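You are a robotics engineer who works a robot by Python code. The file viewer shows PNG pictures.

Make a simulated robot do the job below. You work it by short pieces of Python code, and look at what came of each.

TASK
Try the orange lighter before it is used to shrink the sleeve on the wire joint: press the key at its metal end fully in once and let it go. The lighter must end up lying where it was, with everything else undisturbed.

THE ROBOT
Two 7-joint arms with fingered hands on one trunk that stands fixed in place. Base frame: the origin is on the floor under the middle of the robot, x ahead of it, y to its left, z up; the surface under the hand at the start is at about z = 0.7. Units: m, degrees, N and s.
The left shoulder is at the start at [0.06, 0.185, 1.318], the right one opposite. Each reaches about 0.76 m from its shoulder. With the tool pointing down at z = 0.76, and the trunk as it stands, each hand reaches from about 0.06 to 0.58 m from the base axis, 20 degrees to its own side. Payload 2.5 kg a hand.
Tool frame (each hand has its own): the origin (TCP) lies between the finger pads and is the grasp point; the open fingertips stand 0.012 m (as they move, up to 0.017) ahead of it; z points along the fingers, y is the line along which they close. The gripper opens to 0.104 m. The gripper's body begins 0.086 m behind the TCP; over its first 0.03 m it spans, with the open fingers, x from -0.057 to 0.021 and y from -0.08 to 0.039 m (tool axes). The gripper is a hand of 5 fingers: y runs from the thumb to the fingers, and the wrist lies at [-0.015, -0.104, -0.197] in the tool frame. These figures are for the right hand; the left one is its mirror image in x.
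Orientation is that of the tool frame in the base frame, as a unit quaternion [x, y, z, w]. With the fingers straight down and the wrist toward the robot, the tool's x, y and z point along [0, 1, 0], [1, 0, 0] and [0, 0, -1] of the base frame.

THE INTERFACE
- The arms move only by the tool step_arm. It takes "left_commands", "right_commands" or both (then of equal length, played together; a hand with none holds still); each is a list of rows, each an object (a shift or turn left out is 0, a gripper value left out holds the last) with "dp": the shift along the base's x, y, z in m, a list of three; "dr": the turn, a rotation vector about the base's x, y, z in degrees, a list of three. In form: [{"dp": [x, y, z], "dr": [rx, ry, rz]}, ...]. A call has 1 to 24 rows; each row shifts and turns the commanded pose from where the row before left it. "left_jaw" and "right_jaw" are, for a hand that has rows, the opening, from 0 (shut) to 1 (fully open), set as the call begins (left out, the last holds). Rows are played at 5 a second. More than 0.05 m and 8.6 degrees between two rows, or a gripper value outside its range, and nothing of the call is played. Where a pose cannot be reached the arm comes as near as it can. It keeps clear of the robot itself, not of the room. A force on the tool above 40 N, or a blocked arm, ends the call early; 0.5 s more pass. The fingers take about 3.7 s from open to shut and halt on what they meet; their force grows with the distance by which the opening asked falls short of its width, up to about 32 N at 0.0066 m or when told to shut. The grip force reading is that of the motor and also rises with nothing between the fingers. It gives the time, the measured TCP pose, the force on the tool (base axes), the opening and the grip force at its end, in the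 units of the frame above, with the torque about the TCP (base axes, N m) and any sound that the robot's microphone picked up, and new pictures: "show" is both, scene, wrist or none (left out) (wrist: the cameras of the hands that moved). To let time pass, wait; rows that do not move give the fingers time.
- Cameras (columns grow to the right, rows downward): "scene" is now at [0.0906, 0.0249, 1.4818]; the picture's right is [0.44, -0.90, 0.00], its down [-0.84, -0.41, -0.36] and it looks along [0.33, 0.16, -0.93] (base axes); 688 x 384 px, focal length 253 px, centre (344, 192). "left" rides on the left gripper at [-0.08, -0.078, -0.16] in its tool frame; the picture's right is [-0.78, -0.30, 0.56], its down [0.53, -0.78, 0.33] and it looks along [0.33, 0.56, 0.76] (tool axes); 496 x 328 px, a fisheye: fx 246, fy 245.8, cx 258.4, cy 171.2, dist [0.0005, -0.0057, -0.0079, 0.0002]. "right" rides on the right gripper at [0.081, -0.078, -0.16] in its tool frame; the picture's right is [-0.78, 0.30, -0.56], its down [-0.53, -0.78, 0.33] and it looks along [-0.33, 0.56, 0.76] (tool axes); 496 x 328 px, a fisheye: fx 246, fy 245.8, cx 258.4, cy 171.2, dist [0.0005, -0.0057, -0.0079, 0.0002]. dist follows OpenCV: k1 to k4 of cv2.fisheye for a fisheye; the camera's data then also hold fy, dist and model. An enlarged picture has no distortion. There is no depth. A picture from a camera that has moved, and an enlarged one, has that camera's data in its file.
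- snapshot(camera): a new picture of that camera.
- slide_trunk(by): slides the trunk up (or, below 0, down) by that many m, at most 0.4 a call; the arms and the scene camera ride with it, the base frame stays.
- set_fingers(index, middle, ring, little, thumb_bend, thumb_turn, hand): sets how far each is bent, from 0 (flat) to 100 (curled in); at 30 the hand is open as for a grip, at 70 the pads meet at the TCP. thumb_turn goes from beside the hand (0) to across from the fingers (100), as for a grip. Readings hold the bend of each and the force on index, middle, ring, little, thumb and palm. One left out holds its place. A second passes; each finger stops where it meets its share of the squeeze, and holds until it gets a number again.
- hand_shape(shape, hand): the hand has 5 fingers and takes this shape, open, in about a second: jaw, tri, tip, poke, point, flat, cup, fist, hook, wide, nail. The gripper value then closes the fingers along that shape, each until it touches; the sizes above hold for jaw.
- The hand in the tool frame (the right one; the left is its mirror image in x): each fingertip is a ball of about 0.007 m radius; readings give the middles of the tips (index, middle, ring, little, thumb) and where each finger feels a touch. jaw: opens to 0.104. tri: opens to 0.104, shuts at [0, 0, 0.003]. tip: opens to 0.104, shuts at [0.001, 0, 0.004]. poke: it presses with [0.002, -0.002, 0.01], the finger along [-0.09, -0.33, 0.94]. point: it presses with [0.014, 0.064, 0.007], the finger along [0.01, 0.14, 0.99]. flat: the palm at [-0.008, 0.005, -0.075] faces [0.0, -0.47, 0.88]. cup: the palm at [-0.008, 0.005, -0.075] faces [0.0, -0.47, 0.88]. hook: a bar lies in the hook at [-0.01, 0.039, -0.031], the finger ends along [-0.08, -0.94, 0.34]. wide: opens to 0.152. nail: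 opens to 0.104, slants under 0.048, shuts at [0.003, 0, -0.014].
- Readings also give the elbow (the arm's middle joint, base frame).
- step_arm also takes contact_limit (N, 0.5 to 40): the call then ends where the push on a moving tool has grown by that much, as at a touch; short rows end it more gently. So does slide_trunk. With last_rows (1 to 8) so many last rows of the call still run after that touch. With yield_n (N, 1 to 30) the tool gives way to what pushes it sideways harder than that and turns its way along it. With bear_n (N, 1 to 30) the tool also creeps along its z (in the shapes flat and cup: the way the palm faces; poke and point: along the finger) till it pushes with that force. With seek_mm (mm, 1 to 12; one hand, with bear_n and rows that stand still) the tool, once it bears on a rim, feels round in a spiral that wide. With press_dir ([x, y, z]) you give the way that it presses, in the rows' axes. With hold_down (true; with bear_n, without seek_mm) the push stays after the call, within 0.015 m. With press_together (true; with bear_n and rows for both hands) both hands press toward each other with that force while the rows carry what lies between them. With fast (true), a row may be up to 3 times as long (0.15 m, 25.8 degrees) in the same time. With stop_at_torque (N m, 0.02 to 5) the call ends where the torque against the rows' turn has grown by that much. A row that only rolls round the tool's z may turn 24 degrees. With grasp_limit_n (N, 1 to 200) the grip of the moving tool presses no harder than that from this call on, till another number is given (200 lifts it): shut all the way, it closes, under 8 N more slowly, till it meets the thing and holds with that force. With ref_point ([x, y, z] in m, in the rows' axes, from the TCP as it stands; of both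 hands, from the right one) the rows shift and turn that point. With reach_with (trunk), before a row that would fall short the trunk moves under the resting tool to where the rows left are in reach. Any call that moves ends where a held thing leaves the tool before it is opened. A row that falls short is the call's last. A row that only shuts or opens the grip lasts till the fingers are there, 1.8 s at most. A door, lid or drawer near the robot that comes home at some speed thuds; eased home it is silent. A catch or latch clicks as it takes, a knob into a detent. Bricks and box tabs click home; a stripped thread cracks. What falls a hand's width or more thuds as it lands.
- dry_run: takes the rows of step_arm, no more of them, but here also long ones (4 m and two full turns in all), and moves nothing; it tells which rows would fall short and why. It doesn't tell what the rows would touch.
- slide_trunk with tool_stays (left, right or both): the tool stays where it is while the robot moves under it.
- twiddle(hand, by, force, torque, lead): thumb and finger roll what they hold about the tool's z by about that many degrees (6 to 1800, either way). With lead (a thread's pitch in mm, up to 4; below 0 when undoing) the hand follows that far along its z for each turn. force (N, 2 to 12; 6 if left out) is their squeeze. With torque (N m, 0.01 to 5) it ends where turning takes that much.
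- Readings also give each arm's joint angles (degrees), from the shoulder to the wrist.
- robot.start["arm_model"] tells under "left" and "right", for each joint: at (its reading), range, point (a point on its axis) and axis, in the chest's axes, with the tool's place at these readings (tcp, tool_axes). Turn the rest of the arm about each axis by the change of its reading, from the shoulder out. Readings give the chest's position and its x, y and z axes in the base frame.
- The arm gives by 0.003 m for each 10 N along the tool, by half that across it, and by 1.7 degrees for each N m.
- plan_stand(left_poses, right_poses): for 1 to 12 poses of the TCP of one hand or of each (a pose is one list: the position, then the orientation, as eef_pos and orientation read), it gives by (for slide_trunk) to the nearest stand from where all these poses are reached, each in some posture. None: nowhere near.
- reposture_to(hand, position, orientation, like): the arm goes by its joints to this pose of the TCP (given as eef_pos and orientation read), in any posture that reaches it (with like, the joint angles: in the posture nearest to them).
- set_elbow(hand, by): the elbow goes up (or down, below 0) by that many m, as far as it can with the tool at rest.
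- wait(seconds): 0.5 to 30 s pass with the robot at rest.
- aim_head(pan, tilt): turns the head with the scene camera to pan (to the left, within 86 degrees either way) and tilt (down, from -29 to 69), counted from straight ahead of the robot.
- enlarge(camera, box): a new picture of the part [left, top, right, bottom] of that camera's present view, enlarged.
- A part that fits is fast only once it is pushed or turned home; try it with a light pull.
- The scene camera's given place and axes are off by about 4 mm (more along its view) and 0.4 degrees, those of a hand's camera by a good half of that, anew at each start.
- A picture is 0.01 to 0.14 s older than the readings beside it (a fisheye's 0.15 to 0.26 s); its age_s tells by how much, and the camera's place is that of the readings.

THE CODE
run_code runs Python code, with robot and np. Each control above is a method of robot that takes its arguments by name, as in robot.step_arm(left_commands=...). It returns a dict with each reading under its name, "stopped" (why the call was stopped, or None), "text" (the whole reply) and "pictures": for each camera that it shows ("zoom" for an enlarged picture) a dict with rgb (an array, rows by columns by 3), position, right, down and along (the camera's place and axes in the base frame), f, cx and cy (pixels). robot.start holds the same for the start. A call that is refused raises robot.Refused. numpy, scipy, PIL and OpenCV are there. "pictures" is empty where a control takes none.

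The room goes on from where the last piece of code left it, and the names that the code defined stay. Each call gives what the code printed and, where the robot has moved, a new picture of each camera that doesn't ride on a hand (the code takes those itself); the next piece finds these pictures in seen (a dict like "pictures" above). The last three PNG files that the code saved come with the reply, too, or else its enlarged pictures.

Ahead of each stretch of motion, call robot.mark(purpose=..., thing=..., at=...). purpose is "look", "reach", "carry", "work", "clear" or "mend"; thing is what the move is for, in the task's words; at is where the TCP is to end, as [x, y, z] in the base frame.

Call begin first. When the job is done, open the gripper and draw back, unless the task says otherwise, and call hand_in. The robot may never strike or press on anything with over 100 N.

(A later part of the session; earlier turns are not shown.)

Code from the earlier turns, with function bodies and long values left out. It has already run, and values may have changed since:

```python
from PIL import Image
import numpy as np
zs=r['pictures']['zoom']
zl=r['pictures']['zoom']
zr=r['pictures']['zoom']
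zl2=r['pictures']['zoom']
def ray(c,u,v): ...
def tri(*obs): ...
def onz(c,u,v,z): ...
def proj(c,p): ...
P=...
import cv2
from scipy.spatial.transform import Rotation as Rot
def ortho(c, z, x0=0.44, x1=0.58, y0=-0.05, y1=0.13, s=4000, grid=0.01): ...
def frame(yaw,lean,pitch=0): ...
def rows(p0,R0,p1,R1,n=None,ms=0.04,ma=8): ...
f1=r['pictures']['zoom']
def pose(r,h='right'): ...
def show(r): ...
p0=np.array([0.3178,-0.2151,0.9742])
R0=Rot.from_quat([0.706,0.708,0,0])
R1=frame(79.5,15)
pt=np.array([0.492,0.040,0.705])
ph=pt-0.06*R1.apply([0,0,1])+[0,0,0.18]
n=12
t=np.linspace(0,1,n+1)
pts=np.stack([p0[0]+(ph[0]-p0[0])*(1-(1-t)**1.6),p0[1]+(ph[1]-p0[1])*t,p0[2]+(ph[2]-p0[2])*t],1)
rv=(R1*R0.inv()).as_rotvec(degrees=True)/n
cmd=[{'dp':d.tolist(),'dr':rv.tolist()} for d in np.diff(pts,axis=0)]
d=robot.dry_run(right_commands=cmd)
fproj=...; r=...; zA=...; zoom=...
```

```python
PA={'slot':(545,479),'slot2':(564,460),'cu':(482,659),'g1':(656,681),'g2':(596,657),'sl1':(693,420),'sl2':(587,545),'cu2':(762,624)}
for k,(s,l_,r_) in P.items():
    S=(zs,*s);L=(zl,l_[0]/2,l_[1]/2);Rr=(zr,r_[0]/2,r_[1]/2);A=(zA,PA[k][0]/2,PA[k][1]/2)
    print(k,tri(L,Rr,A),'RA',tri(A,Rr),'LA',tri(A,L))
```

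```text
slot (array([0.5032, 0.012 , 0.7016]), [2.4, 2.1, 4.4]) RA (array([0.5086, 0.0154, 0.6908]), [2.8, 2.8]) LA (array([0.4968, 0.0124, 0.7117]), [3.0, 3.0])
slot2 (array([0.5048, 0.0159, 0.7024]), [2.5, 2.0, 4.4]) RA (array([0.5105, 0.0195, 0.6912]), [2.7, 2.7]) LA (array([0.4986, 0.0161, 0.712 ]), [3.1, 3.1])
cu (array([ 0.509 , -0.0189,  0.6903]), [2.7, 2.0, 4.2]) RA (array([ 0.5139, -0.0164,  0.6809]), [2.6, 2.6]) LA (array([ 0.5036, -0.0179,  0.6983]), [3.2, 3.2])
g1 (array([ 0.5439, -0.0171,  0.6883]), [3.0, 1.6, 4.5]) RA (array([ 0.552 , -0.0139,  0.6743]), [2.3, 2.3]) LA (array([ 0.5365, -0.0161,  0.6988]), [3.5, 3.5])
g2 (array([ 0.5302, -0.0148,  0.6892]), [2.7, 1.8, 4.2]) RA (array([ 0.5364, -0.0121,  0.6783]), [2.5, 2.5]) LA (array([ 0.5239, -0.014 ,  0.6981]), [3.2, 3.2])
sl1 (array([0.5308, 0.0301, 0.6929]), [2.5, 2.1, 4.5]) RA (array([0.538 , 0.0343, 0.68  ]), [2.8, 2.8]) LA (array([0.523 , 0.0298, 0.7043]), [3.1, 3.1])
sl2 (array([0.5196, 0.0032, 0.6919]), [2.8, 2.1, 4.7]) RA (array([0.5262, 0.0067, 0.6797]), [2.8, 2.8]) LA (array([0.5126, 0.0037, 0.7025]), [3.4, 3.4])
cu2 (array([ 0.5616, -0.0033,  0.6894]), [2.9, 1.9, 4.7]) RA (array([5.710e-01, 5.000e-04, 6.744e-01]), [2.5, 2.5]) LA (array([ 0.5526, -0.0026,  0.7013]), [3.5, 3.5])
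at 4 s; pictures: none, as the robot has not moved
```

```python
r=robot.slide_trunk(by=-0.18);show(r);rB=r;print(r['left_eef_pos'],r['left_ft_force'])
zB=zoom('right',[0.505,0.025,0.70],75,'z1.png')
zBl=zoom('left',[0.505,0.025,0.70],50,'z2.png')
zBs=zoom('scene',[0.495,0.03,0.71],30,'z3.png')
```

```text
stopped None
time: 6.6
right_eef_pos: [0.4773, 0.0437, 0.7651]
right_orientation: [0.092, 0.987, -0.01, 0.13]
right_ft_force: [0.3, -0.5, -0.3]
right_wrist_torque: [0.02, 0.0, -0.04]
right_width: 0.0928
right_grip_force: 0.0
right_shape: tip
right_bend: [34.0, 93.0, 95.0, 96.0, 33.0, 98.0]
right_finger forces: [0.0, 0.0, 0.1, 0.1, 0.0, 0.0]
right_fingertips: [[-0.0007, 0.0542, 0.0041], [-0.0092, -0.0037, -0.0473], [-0.025, -0.0077, -0.0553], [-0.0368, -0.008, -0.0624], [-0.0002, -0.0556, 0.0023]]
right_joint angles: [39.2, 14.4, -52.7, 82.6, 48.3, -59.0, -38.9]
right_elbow: [0.2351, -0.2375, 0.9412]
chest position: [-0.0003, 0.001, 1.1379]
[0.3151, 0.0825, 0.7219] [0.4, -0.1, -0.2]
at 7 s; pictures: scene, z1.png, z2.png, z3.png
```

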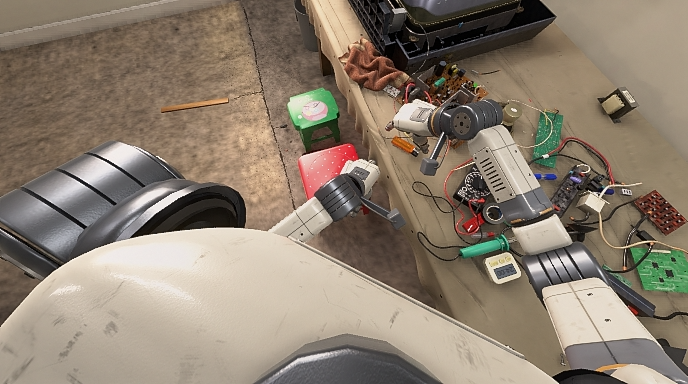

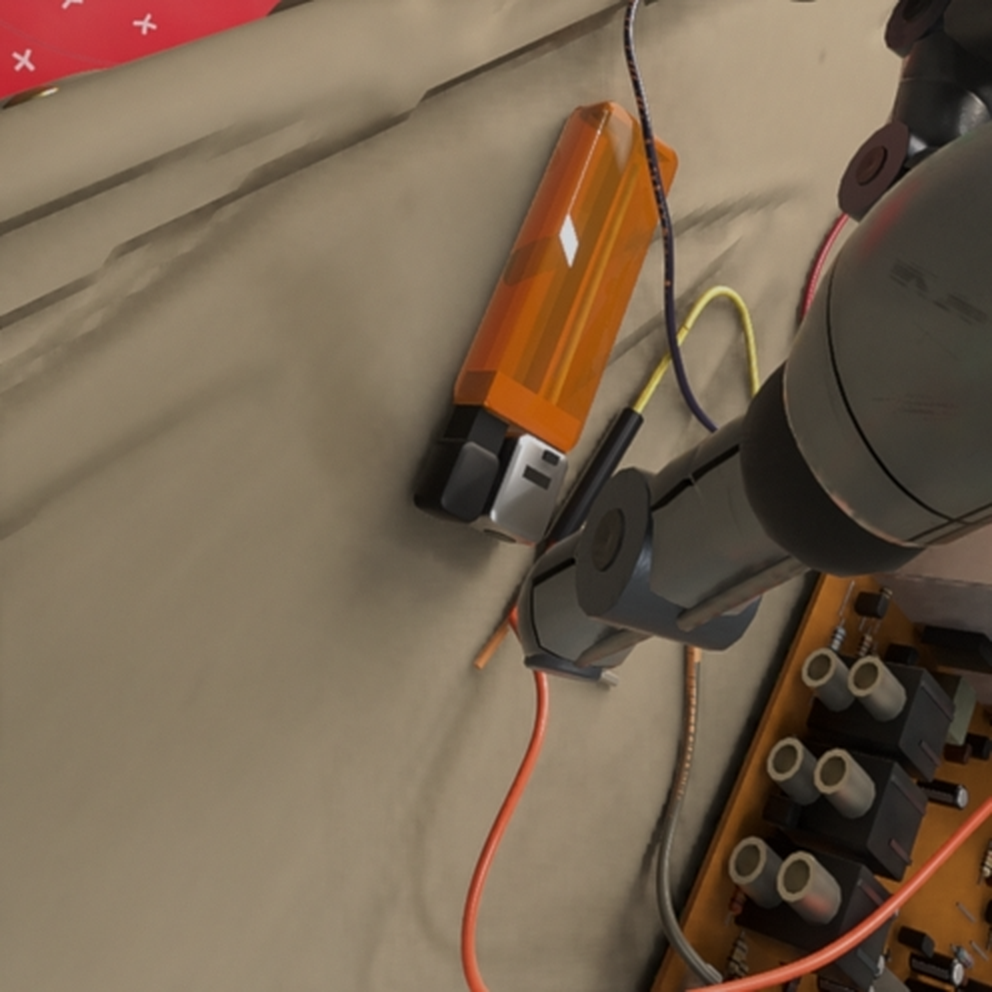

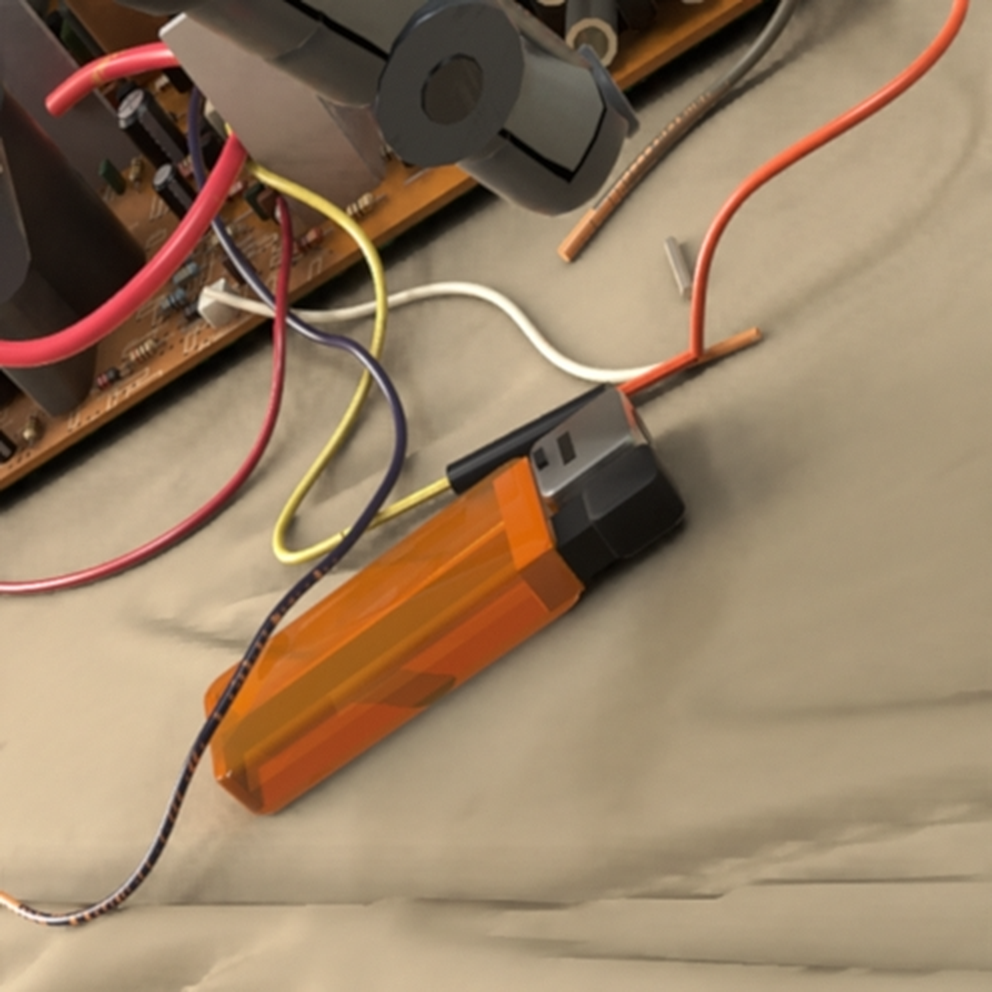

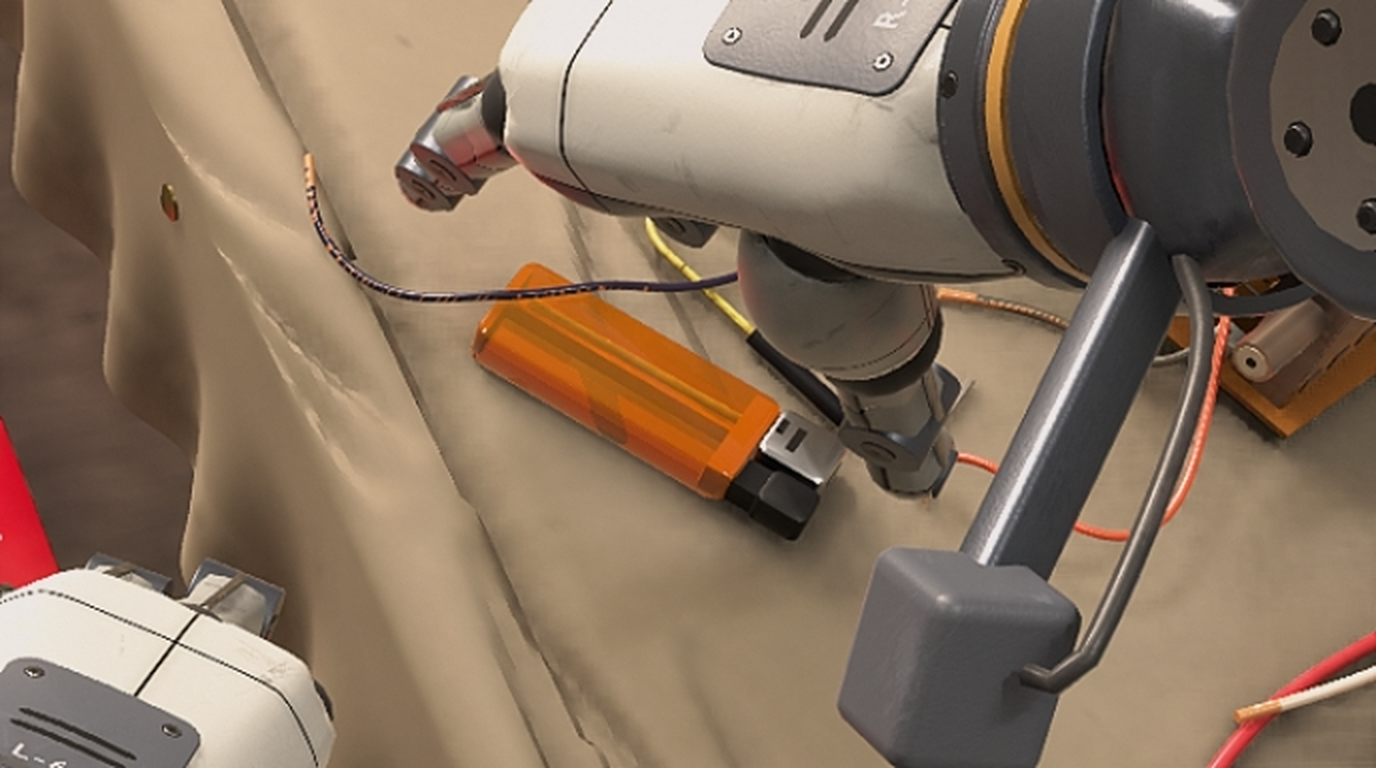

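```python
pB,RB=pose(rB)
th=pB+RB.apply(rB['right_fingertips'][4]);ix=pB+RB.apply(rB['right_fingertips'][0]);print(th,ix)
def ann(c,pts,rad=0.007,s=2):
    im=np.array(Image.fromarray(c['rgb']).resize((c['rgb'].shape[1]*s,c['rgb'].shape[0]*s),Image.LANCZOS))
    for p in pts:
        d=p-c['position'];d/=np.linalg.norm(d);a=np.cross(d,[0,0,1]);a/=np.linalg.norm(a);b=np.cross(d,a)
        q=np.array([(proj(c,p+rad*(np.cos(t)*a+np.sin(t)*b)))*s for t in np.linspace(0,2*np.pi,60)])
        cv2.polylines(im,[q.round().astype('i4')],True,(0,255,0),1)
    return im
zt=zoom('left',(th+ix)/2-[0,0,0.015],80)
Image.fromarray(ann(zt,[th,ix])).save('z1.png')
zt2=zoom('right',(th+ix)/2,100)
Image.fromarray(ann(zt2,[th,ix])).save('z2.png')
zk=zoom('right',[0.495,0.008,0.70],28)
im=(255*(zk['rgb']/255.)**0.6).astype('u1')
Image.fromarray(im).resize((992,992),Image.LANCZOS).save('z3.png')
```

```text
[ 0.46783033 -0.0110836   0.76269745] [0.4889972  0.0966669  0.76154708]
Traceback (most recent call last):
  File "code12", line 10, in <module>
    zt=zoom('left',(th+ix)/2-[0,0,0.015],80)
  File "code9", line 22, in zoom
    z=robot.enlarge(camera=cam,box=[int(u-h),int(v-h),int(u+h),int(v+h)])['pictures']['zoom']
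      ~~~~~~~~~~~~~^^^^^^^^^^^^^^^^^^^^^^^^^^^^^^^^^^^^^^^^^^^^^^^^^^^^^^
Refused: -18 is not a number from 0 to 328
at 7 s; pictures: none, as the robot has not moved
```

```python
def zoom(cam,p,h,name=None):
    c=robot.snapshot(camera=cam)['pictures'][cam];H,W=c['rgb'].shape[:2]
    u,v=fproj(c,p) if cam!='scene' else proj(c,p)
    u=np.clip(u,h,W-h);v=np.clip(v,h,H-h)
    z=robot.enlarge(camera=cam,box=[int(u-h),int(v-h),int(u+h),int(v+h)])['pictures']['zoom']
    if name: Image.fromarray(z['rgb']).resize((z['rgb'].shape[1]*2,z['rgb'].shape[0]*2),Image.LANCZOS).save(name)
    return z
zt=zoom('left',(th+ix)/2-[0,0,0.015],70)
Image.fromarray(ann(zt,[th,ix])).save('z1.png')
zt2=zoom('right',(th+ix)/2,100)
Image.fromarray(ann(zt2,[th,ix])).save('z2.png')
zk=zoom('right',[0.495,0.008,0.70],28)
im=(255*(zk['rgb']/255.)**0.6).astype('u1')
Image.fromarray(im).resize((992,992),Image.LANCZOS).save('z3.png')
```

```text
at 7 s; pictures: z1.png, z2.png, z3.png
```

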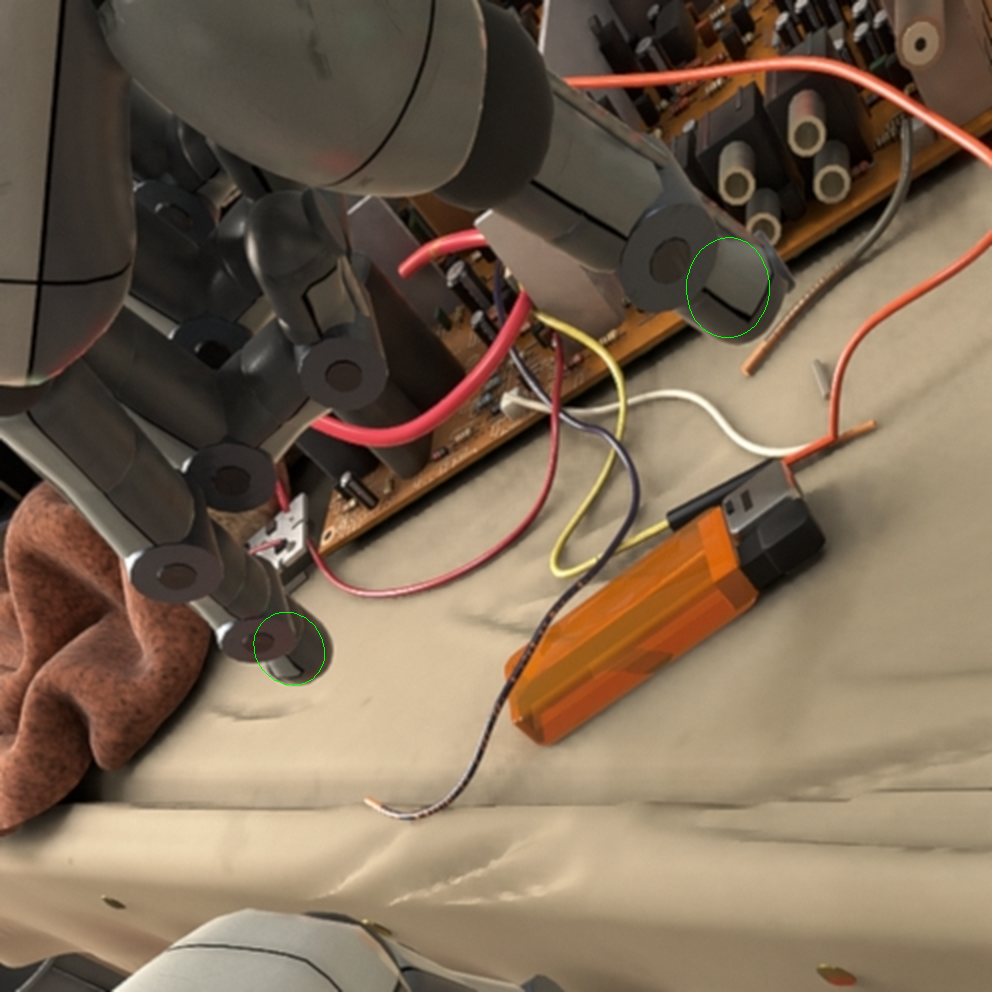

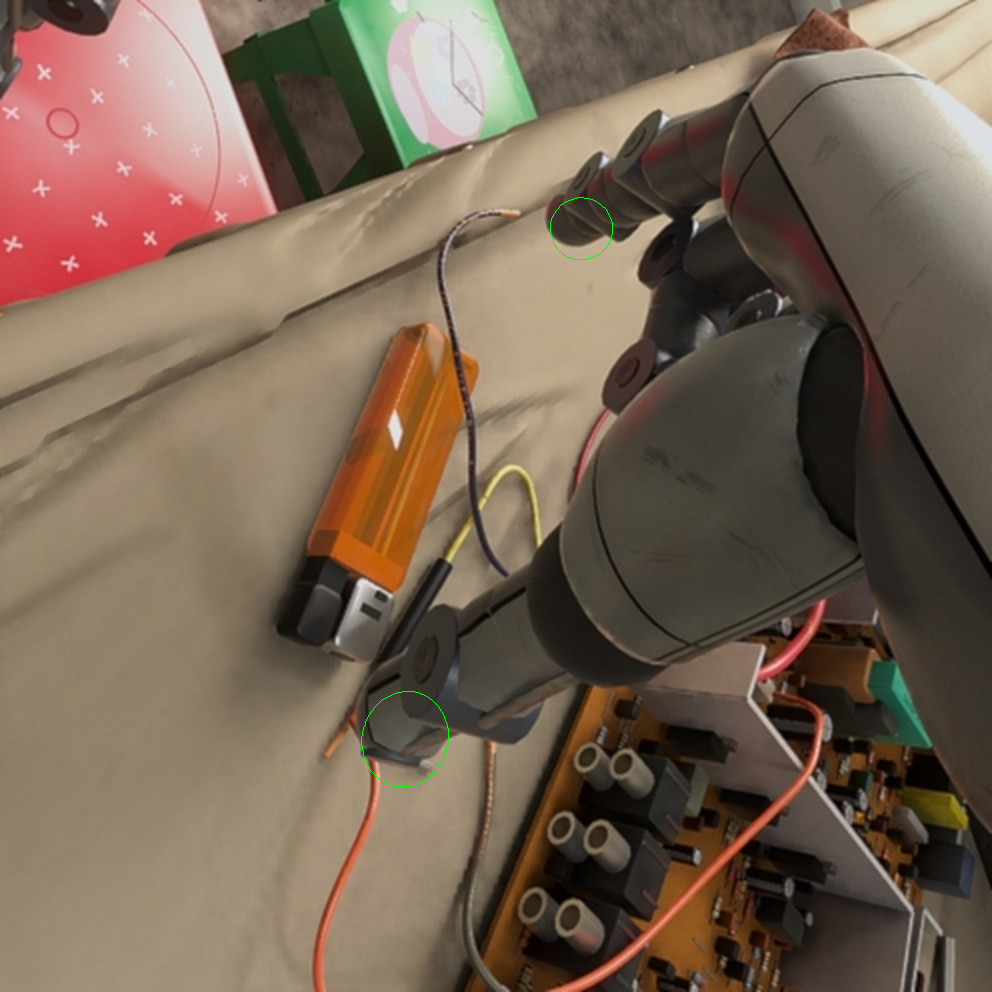

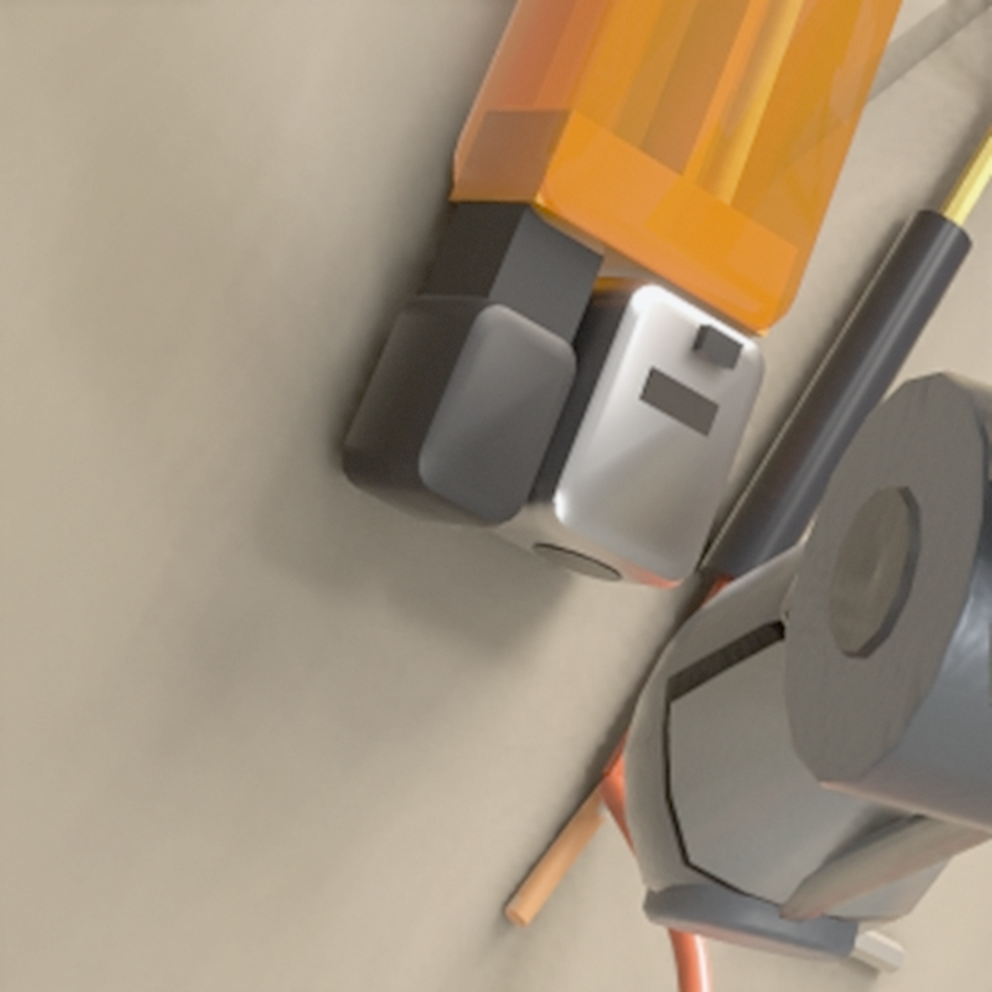

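```python
from scipy.optimize import least_squares
obs=[]
def add(cam,c,d,s=2):
    for k,(u,v) in d.items(): obs.append((cam,c,k,u/s,v/s))
add('S',zs,{k:v[0] for k,v in P.items()},1);add('L',zl,{k:v[1] for k,v in P.items()});add('R',zr,{k:v[2] for k,v in P.items()});add('R',zA,PA)
add('R',zk,{'slot':(679,402),'slot2':(720,346),'cu':(516,915),'sl1':(947,226),'piv':(872,568)})
add('R',zB,{'g1':(615,679),'hl':(486,404)})
add('L',zBl,{'slot':(566,448),'slot2':(540,457),'cu':(757,333),'g1':(670,240),'g2':(686,294),'sl1':(450,479),'cu2':(565,256),'piv':(451,91)})
add('S',zBs,{'slot':(795,440),'slot2':(782,425),'piv':(878,447),'sl1':(752,337),'btip':(308,156)})
add('R',zr,{'btip':(161,168)});add('L',zl2,{'btip':(181,698)});add('L',zt,{'btip':(367,801)});add('R',zt2,{'btip':(520,214)})
add('L',zt,{'TH':(734,291),'IX':(297,648)});add('R',zt2,{'TH':(403,718),'IX':(577,215)})
obs=[o for o in obs if o[2]!='hl']
known={'TH':th,'IX':ix}
def corr(c,m):
    A=np.stack([c['right'],c['down'],c['along']],1);c2=dict(c)
    c2['position']=c['position']+A@m[:3];B=A@Rot.from_rotvec(m[3:]).as_matrix()
    c2['right'],c2['down'],c2['along']=B.T;return c2
def ba():
    names=sorted({o[2] for o in obs}-set(known))
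    x0=np.concatenate([np.zeros(18)]+[tri(*[(o[1],o[3],o[4]) for o in obs if o[2]==n])[0] for n in names])
    def un(x):
        M={k:x[6*i:6*i+6] for i,k in enumerate('SLR')};X=dict(known);X.update({n:x[18+3*i:21+3*i] for i,n in enumerate(names)});return M,X
    def f(x):
        M,X=un(x);res=[]
        for cam,c,k,u,v in obs:
            o,d=ray(corr(c,M[cam]),u,v);e=X[k]-o;res+=list((e-d*(e@d))/0.0005)
        for k in 'SLR':
            s=1 if k=='S' else 0.6;res+=list(M[k][:3]/(0.004*s))+list(M[k][3:]/(np.radians(0.4)*s))
        return np.array(res)
    s=least_squares(f,x0,x_scale=0.001);M,X=un(s.x)
    e=np.linalg.norm(s.fun[:-18].reshape(-1,3),axis=1)*0.5
    print('rms mm',np.sqrt((e**2).mean()).round(2),'max',e.max().round(2),obs[e.argmax()][0],obs[e.argmax()][2])
    for k in M: print(k,(M[k][:3]*1000).round(1),np.degrees(M[k][3:]).round(2))
    return M,X
M,X=ba()
for k in X: print(k,X[k].round(4))
zt_=X['slot'][2]
kw=dict(x0=0.47,x1=0.535,y0=-0.02,y1=0.11,s=7000)
Image.fromarray(np.vstack([ortho(corr(zA,M['R']),zt_,**kw),ortho(corr(zB,M['R']),zt_,**kw)])).save('o.png')
Image.fromarray(np.vstack([ortho(corr(zBl,M['L']),zt_,**kw),ortho(corr(zr,M['R']),zt_,**kw)])).save('o2.png')
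```

```text
rms mm 0.54 max 1.47 R IX
S [-0.7 -0.5 -3.6] [ 0.24 -0.14  0.24]
L [-3.8  1.7 -1.5] [ 0.14  0.55 -0.07]
R [ 2.5 -1.7 -5.9] [-0.84 -0.57  0.36]
TH [ 0.4678 -0.0111  0.7627]
IX [0.489  0.0967 0.7615]
btip [0.5219 0.1306 0.7036]
cu [ 0.4971 -0.0218  0.7056]
cu2 [ 0.5477 -0.0072  0.7048]
g1 [ 0.5297 -0.0206  0.7053]
g2 [ 0.5175 -0.018   0.7046]
piv [ 0.4524 -0.0037  0.7814]
sl1 [0.5191 0.0256 0.707 ]
sl2 [ 5.077e-01 -3.000e-04  7.064e-01]
slot [0.4925 0.0085 0.7151]
slot2 [0.4941 0.0122 0.7159]
at 7 s; pictures: o.png, o2.png
```

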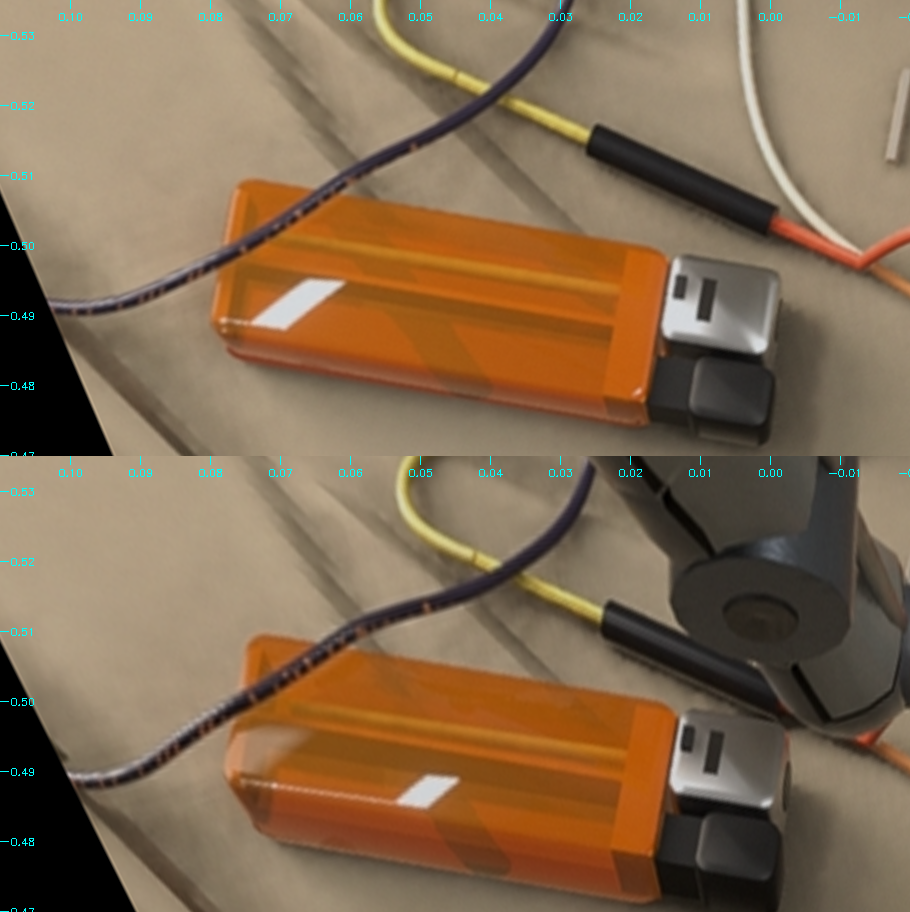

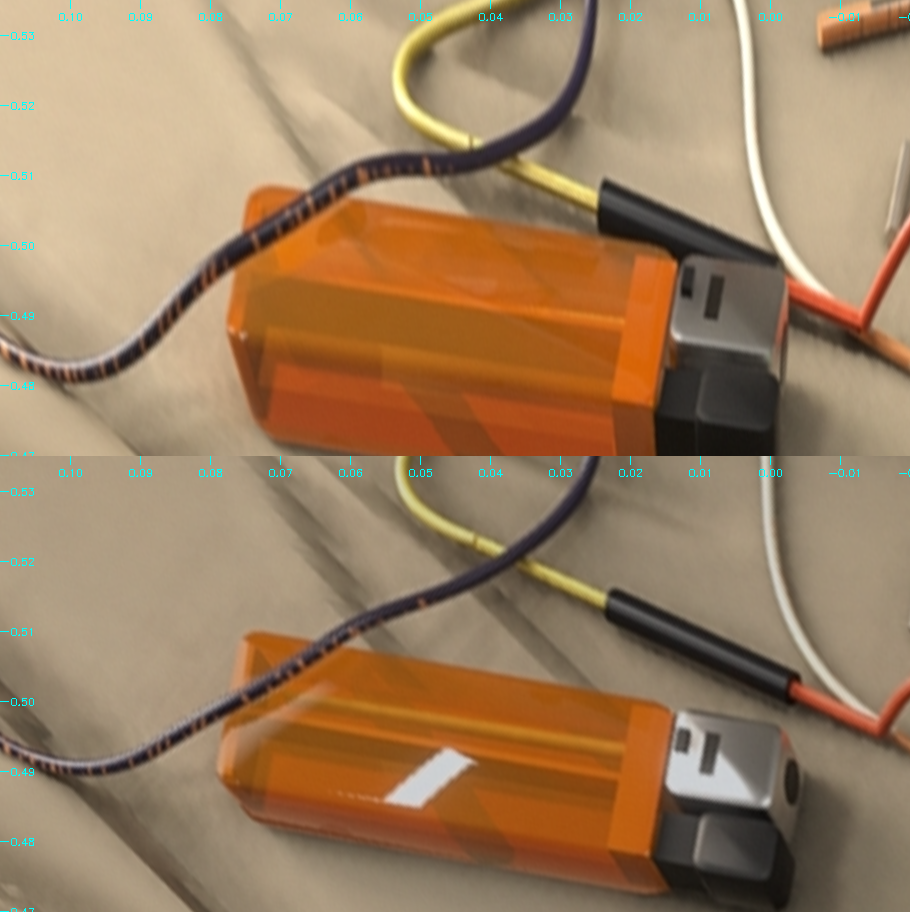

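```python
R2=frame(79.5,15,-0.7)
tl=np.array(rB['right_fingertips'][4]);il=np.array(rB['right_fingertips'][0])
print(R2.apply(tl),R2.apply(il))
nn=np.array([-0.9869,0.1616,0]);uu=np.array([0.1616,0.9869,0])
mid=np.array([0.4834,0.0388,0.712])
pF=mid-R2.apply((tl+il)/2);pC=pF+0.008*nn+[0,0,0.005]
print(pF,pC)
robot.mark(purpose='reach',thing='orange lighter',at=pF.round(4).tolist())
cmd=rows(pB,RB,pC,R2,n=6)
r=robot.step_arm(right_commands=cmd,contact_limit=3);show(r);rC=r
def tips(r):
    p,R=pose(r);return p+R.apply(r['right_fingertips'][4]),p+R.apply(r['right_fingertips'][0])
print(tips(r))
zC=zoom('right',[0.483,0.03,0.712],85,'z1.png')
zCl=zoom('left',[0.483,0.04,0.712],60,'z2.png')
zCs=zoom('scene',[0.483,0.035,0.712],24,'z3.png')
```

```text
[-0.00917833 -0.05481298 -0.00282582] [ 0.01142518  0.05305234 -0.00313923]
[0.48227658 0.03968032 0.71498252] [0.47438138 0.04097312 0.71998252]
stopped None
time: 8.9
right_eef_pos: [0.4738, 0.0392, 0.7169]
right_orientation: [0.092, 0.987, -0.011, 0.129]
right_ft_force: [0.4, 0.0, -0.2]
right_wrist_torque: [-0.01, 0.0, 0.02]
right_width: 0.0928
right_grip_force: 0.0
right_shape: tip
right_bend: [34.0, 93.0, 95.0, 96.0, 33.0, 98.0]
right_finger forces: [0.1, 0.1, 0.1, 0.0, 0.0, 0.0]
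right_fingertips: [[-0.0007, 0.0542, 0.0041], [-0.0092, -0.0037, -0.0473], [-0.025, -0.0077, -0.0553], [-0.0368, -0.008, -0.0624], [-0.0002, -0.0556, 0.0023]]
right_joint angles: [36.0, 13.3, -53.9, 75.7, 48.5, -51.9, -44.0]
right_elbow: [0.2256, -0.2319, 0.9281]
right joints allow a turn about the tool's z of: [50.0, -60.0]
chest position: [-0.0003, 0.001, 1.1379]
(array([ 0.46430993, -0.01558514,  0.71461603]), array([0.48550423, 0.09215715, 0.71322697]))
at 9 s; pictures: scene, z1.png, z2.png, z3.png
```

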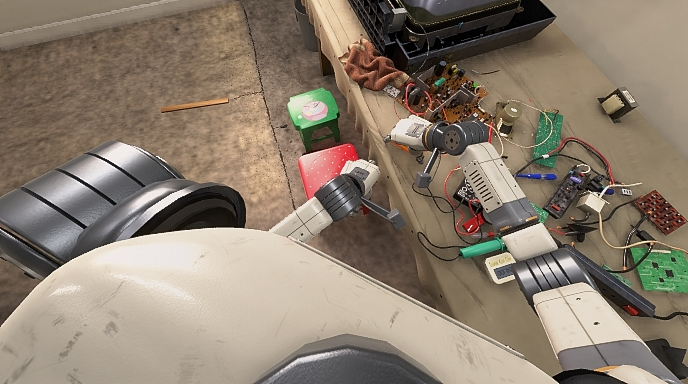

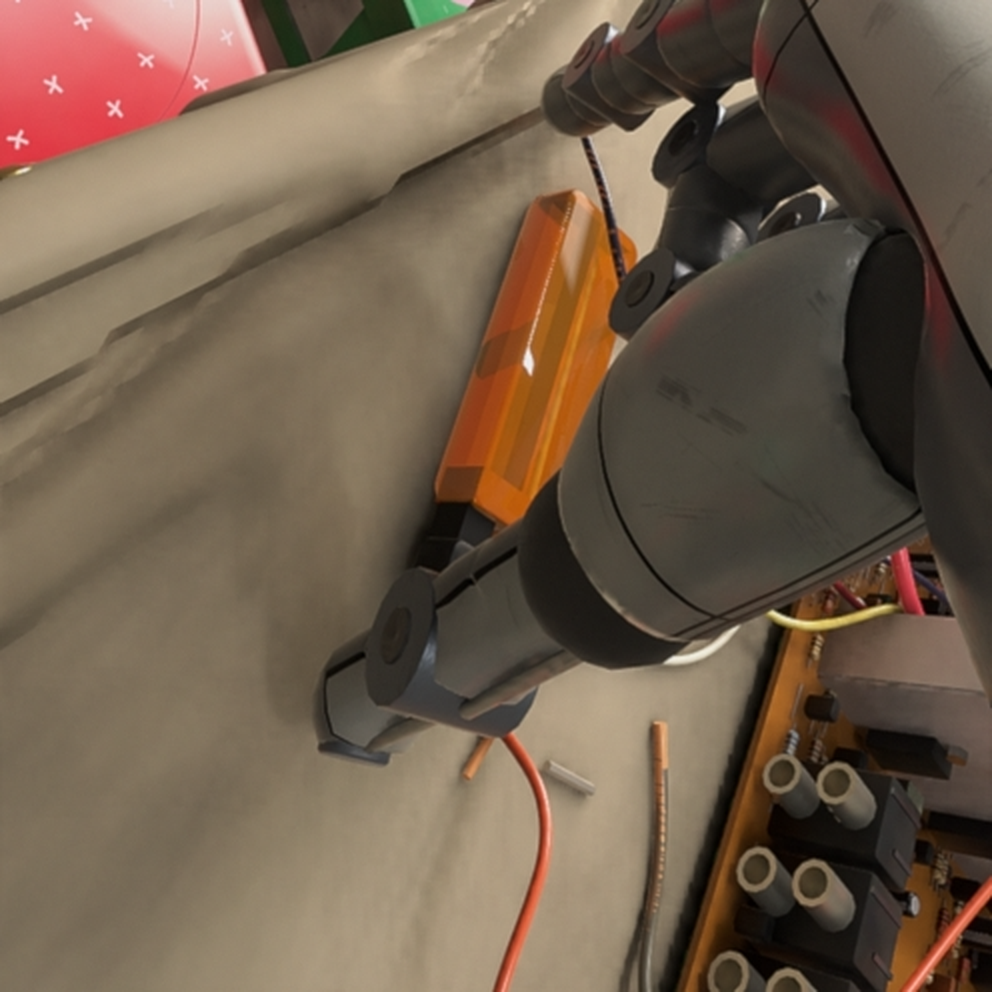

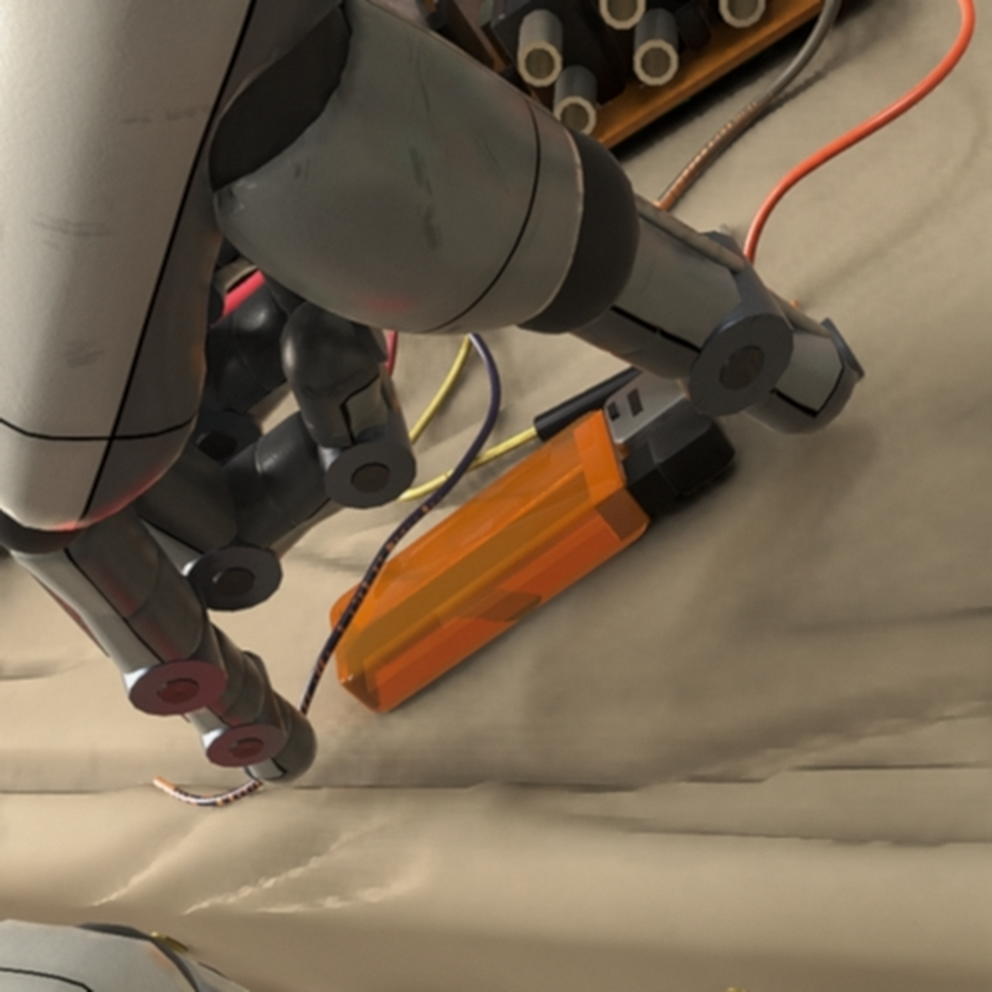

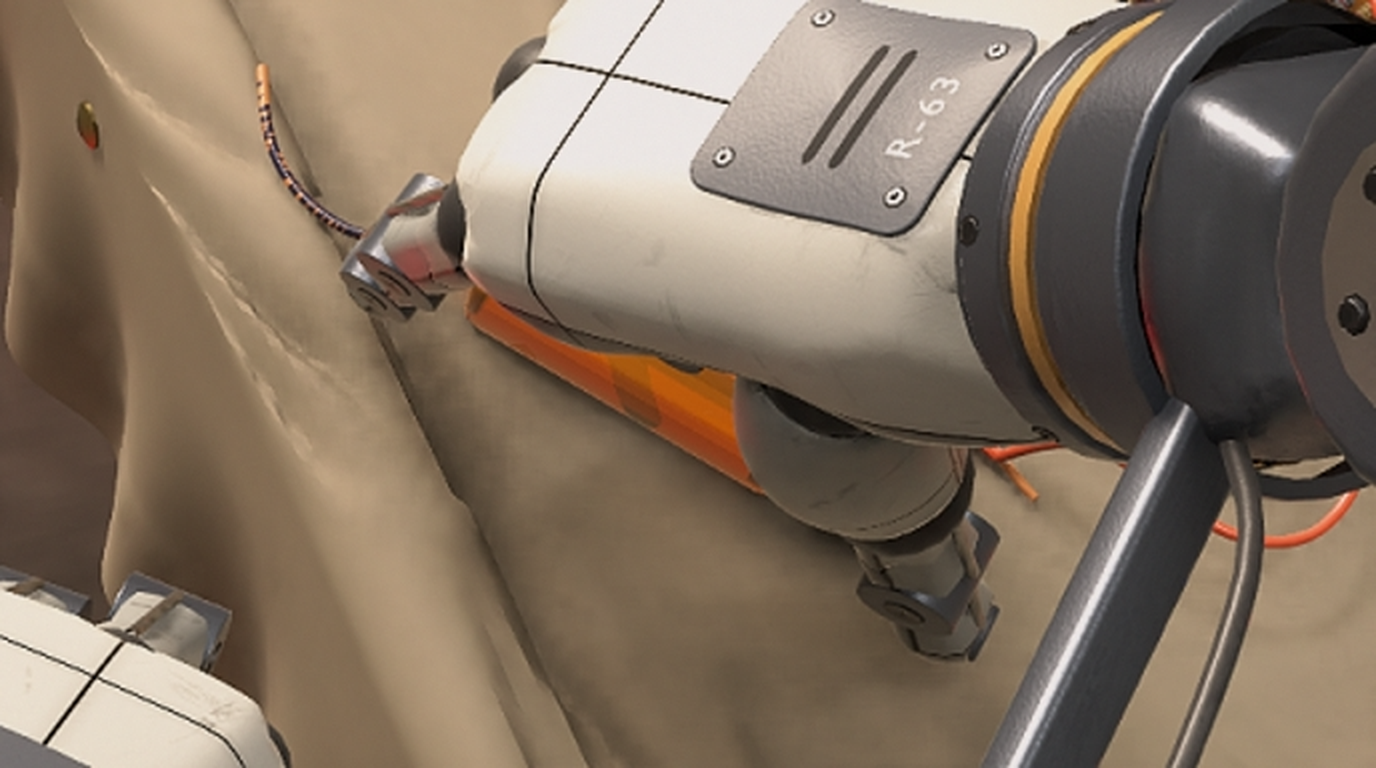

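```python
thC,ixC=tips(rC);known.update(THC=thC,IXC=ixC)
add('R',zC,{'cu':(467,776),'g1':(594,790),'g2':(549,766),'cu2':(659,722),'pivC':(394,637),'IXC':(575,102),'THC':(364,704)})
add('L',zCl,{'slot':(634,403),'slot2':(612,411),'sl1':(538,429),'btip':(155,780),'pivC':(741,368),'IXC':(278,745),'THC':(802,378)})
add('S',zCs,{'cu':(1036,497),'btip':(262,66),'pivC':(899,612)})
M,X=ba()
for k in X: print(k,X[k].round(4))
pCm,RCm=pose(rC)
print('piv tool',RB.inv().apply(X['piv']-pB),RCm.inv().apply(X['pivC']-pCm))
Image.fromarray(ann(corr(zC,M['R']),[thC,ixC])).save('z1.png')
Image.fromarray(ann(corr(zCl,M['L']),[thC,ixC])).save('z2.png')
zkb=dict(zk);zkb['rgb']=(255*(zk['rgb']/255.)**0.6).astype('u1')
zAb=dict(zA);zAb['rgb']=(255*(zA['rgb']/255.)**0.6).astype('u1')
kw=dict(x0=0.465,x1=0.505,y0=-0.015,y1=0.025,s=14000)
Image.fromarray(np.hstack([ortho(corr(zAb,M['R']),X['slot'][2],**kw),ortho(corr(zkb,M['R']),X['slot'][2],**kw)])).save('o.png')
```

```text
rms mm 0.64 max 1.68 L IXC
S [-1.3 -0.9 -3. ] [ 0.18 -0.08  0.38]
L [-3.4  2.7 -1.3] [0.28 0.63 0.02]
R [ 3.1 -2.6 -4.5] [-1.16 -0.76  0.52]
TH [ 0.4678 -0.0111  0.7627]
IX [0.489  0.0967 0.7615]
THC [ 0.4643 -0.0156  0.7146]
IXC [0.4855 0.0922 0.7132]
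btip [0.5218 0.1298 0.7031]
cu [ 0.4966 -0.0225  0.705 ]
cu2 [ 0.5471 -0.0082  0.7041]
g1 [ 0.5289 -0.0214  0.7049]
g2 [ 0.5167 -0.0189  0.7042]
piv [ 0.4523 -0.0038  0.7808]
pivC [ 0.4463 -0.0076  0.7372]
sl1 [0.5186 0.0249 0.7064]
sl2 [ 0.5072 -0.001   0.7058]
slot [0.4922 0.0079 0.7145]
slot2 [0.4938 0.0116 0.7152]
piv tool [ 0.01119217 -0.0512188  -0.01951137] [ 0.01253567 -0.05105399 -0.02441818]
at 9 s; pictures: z1.png, z2.png, o.png
```

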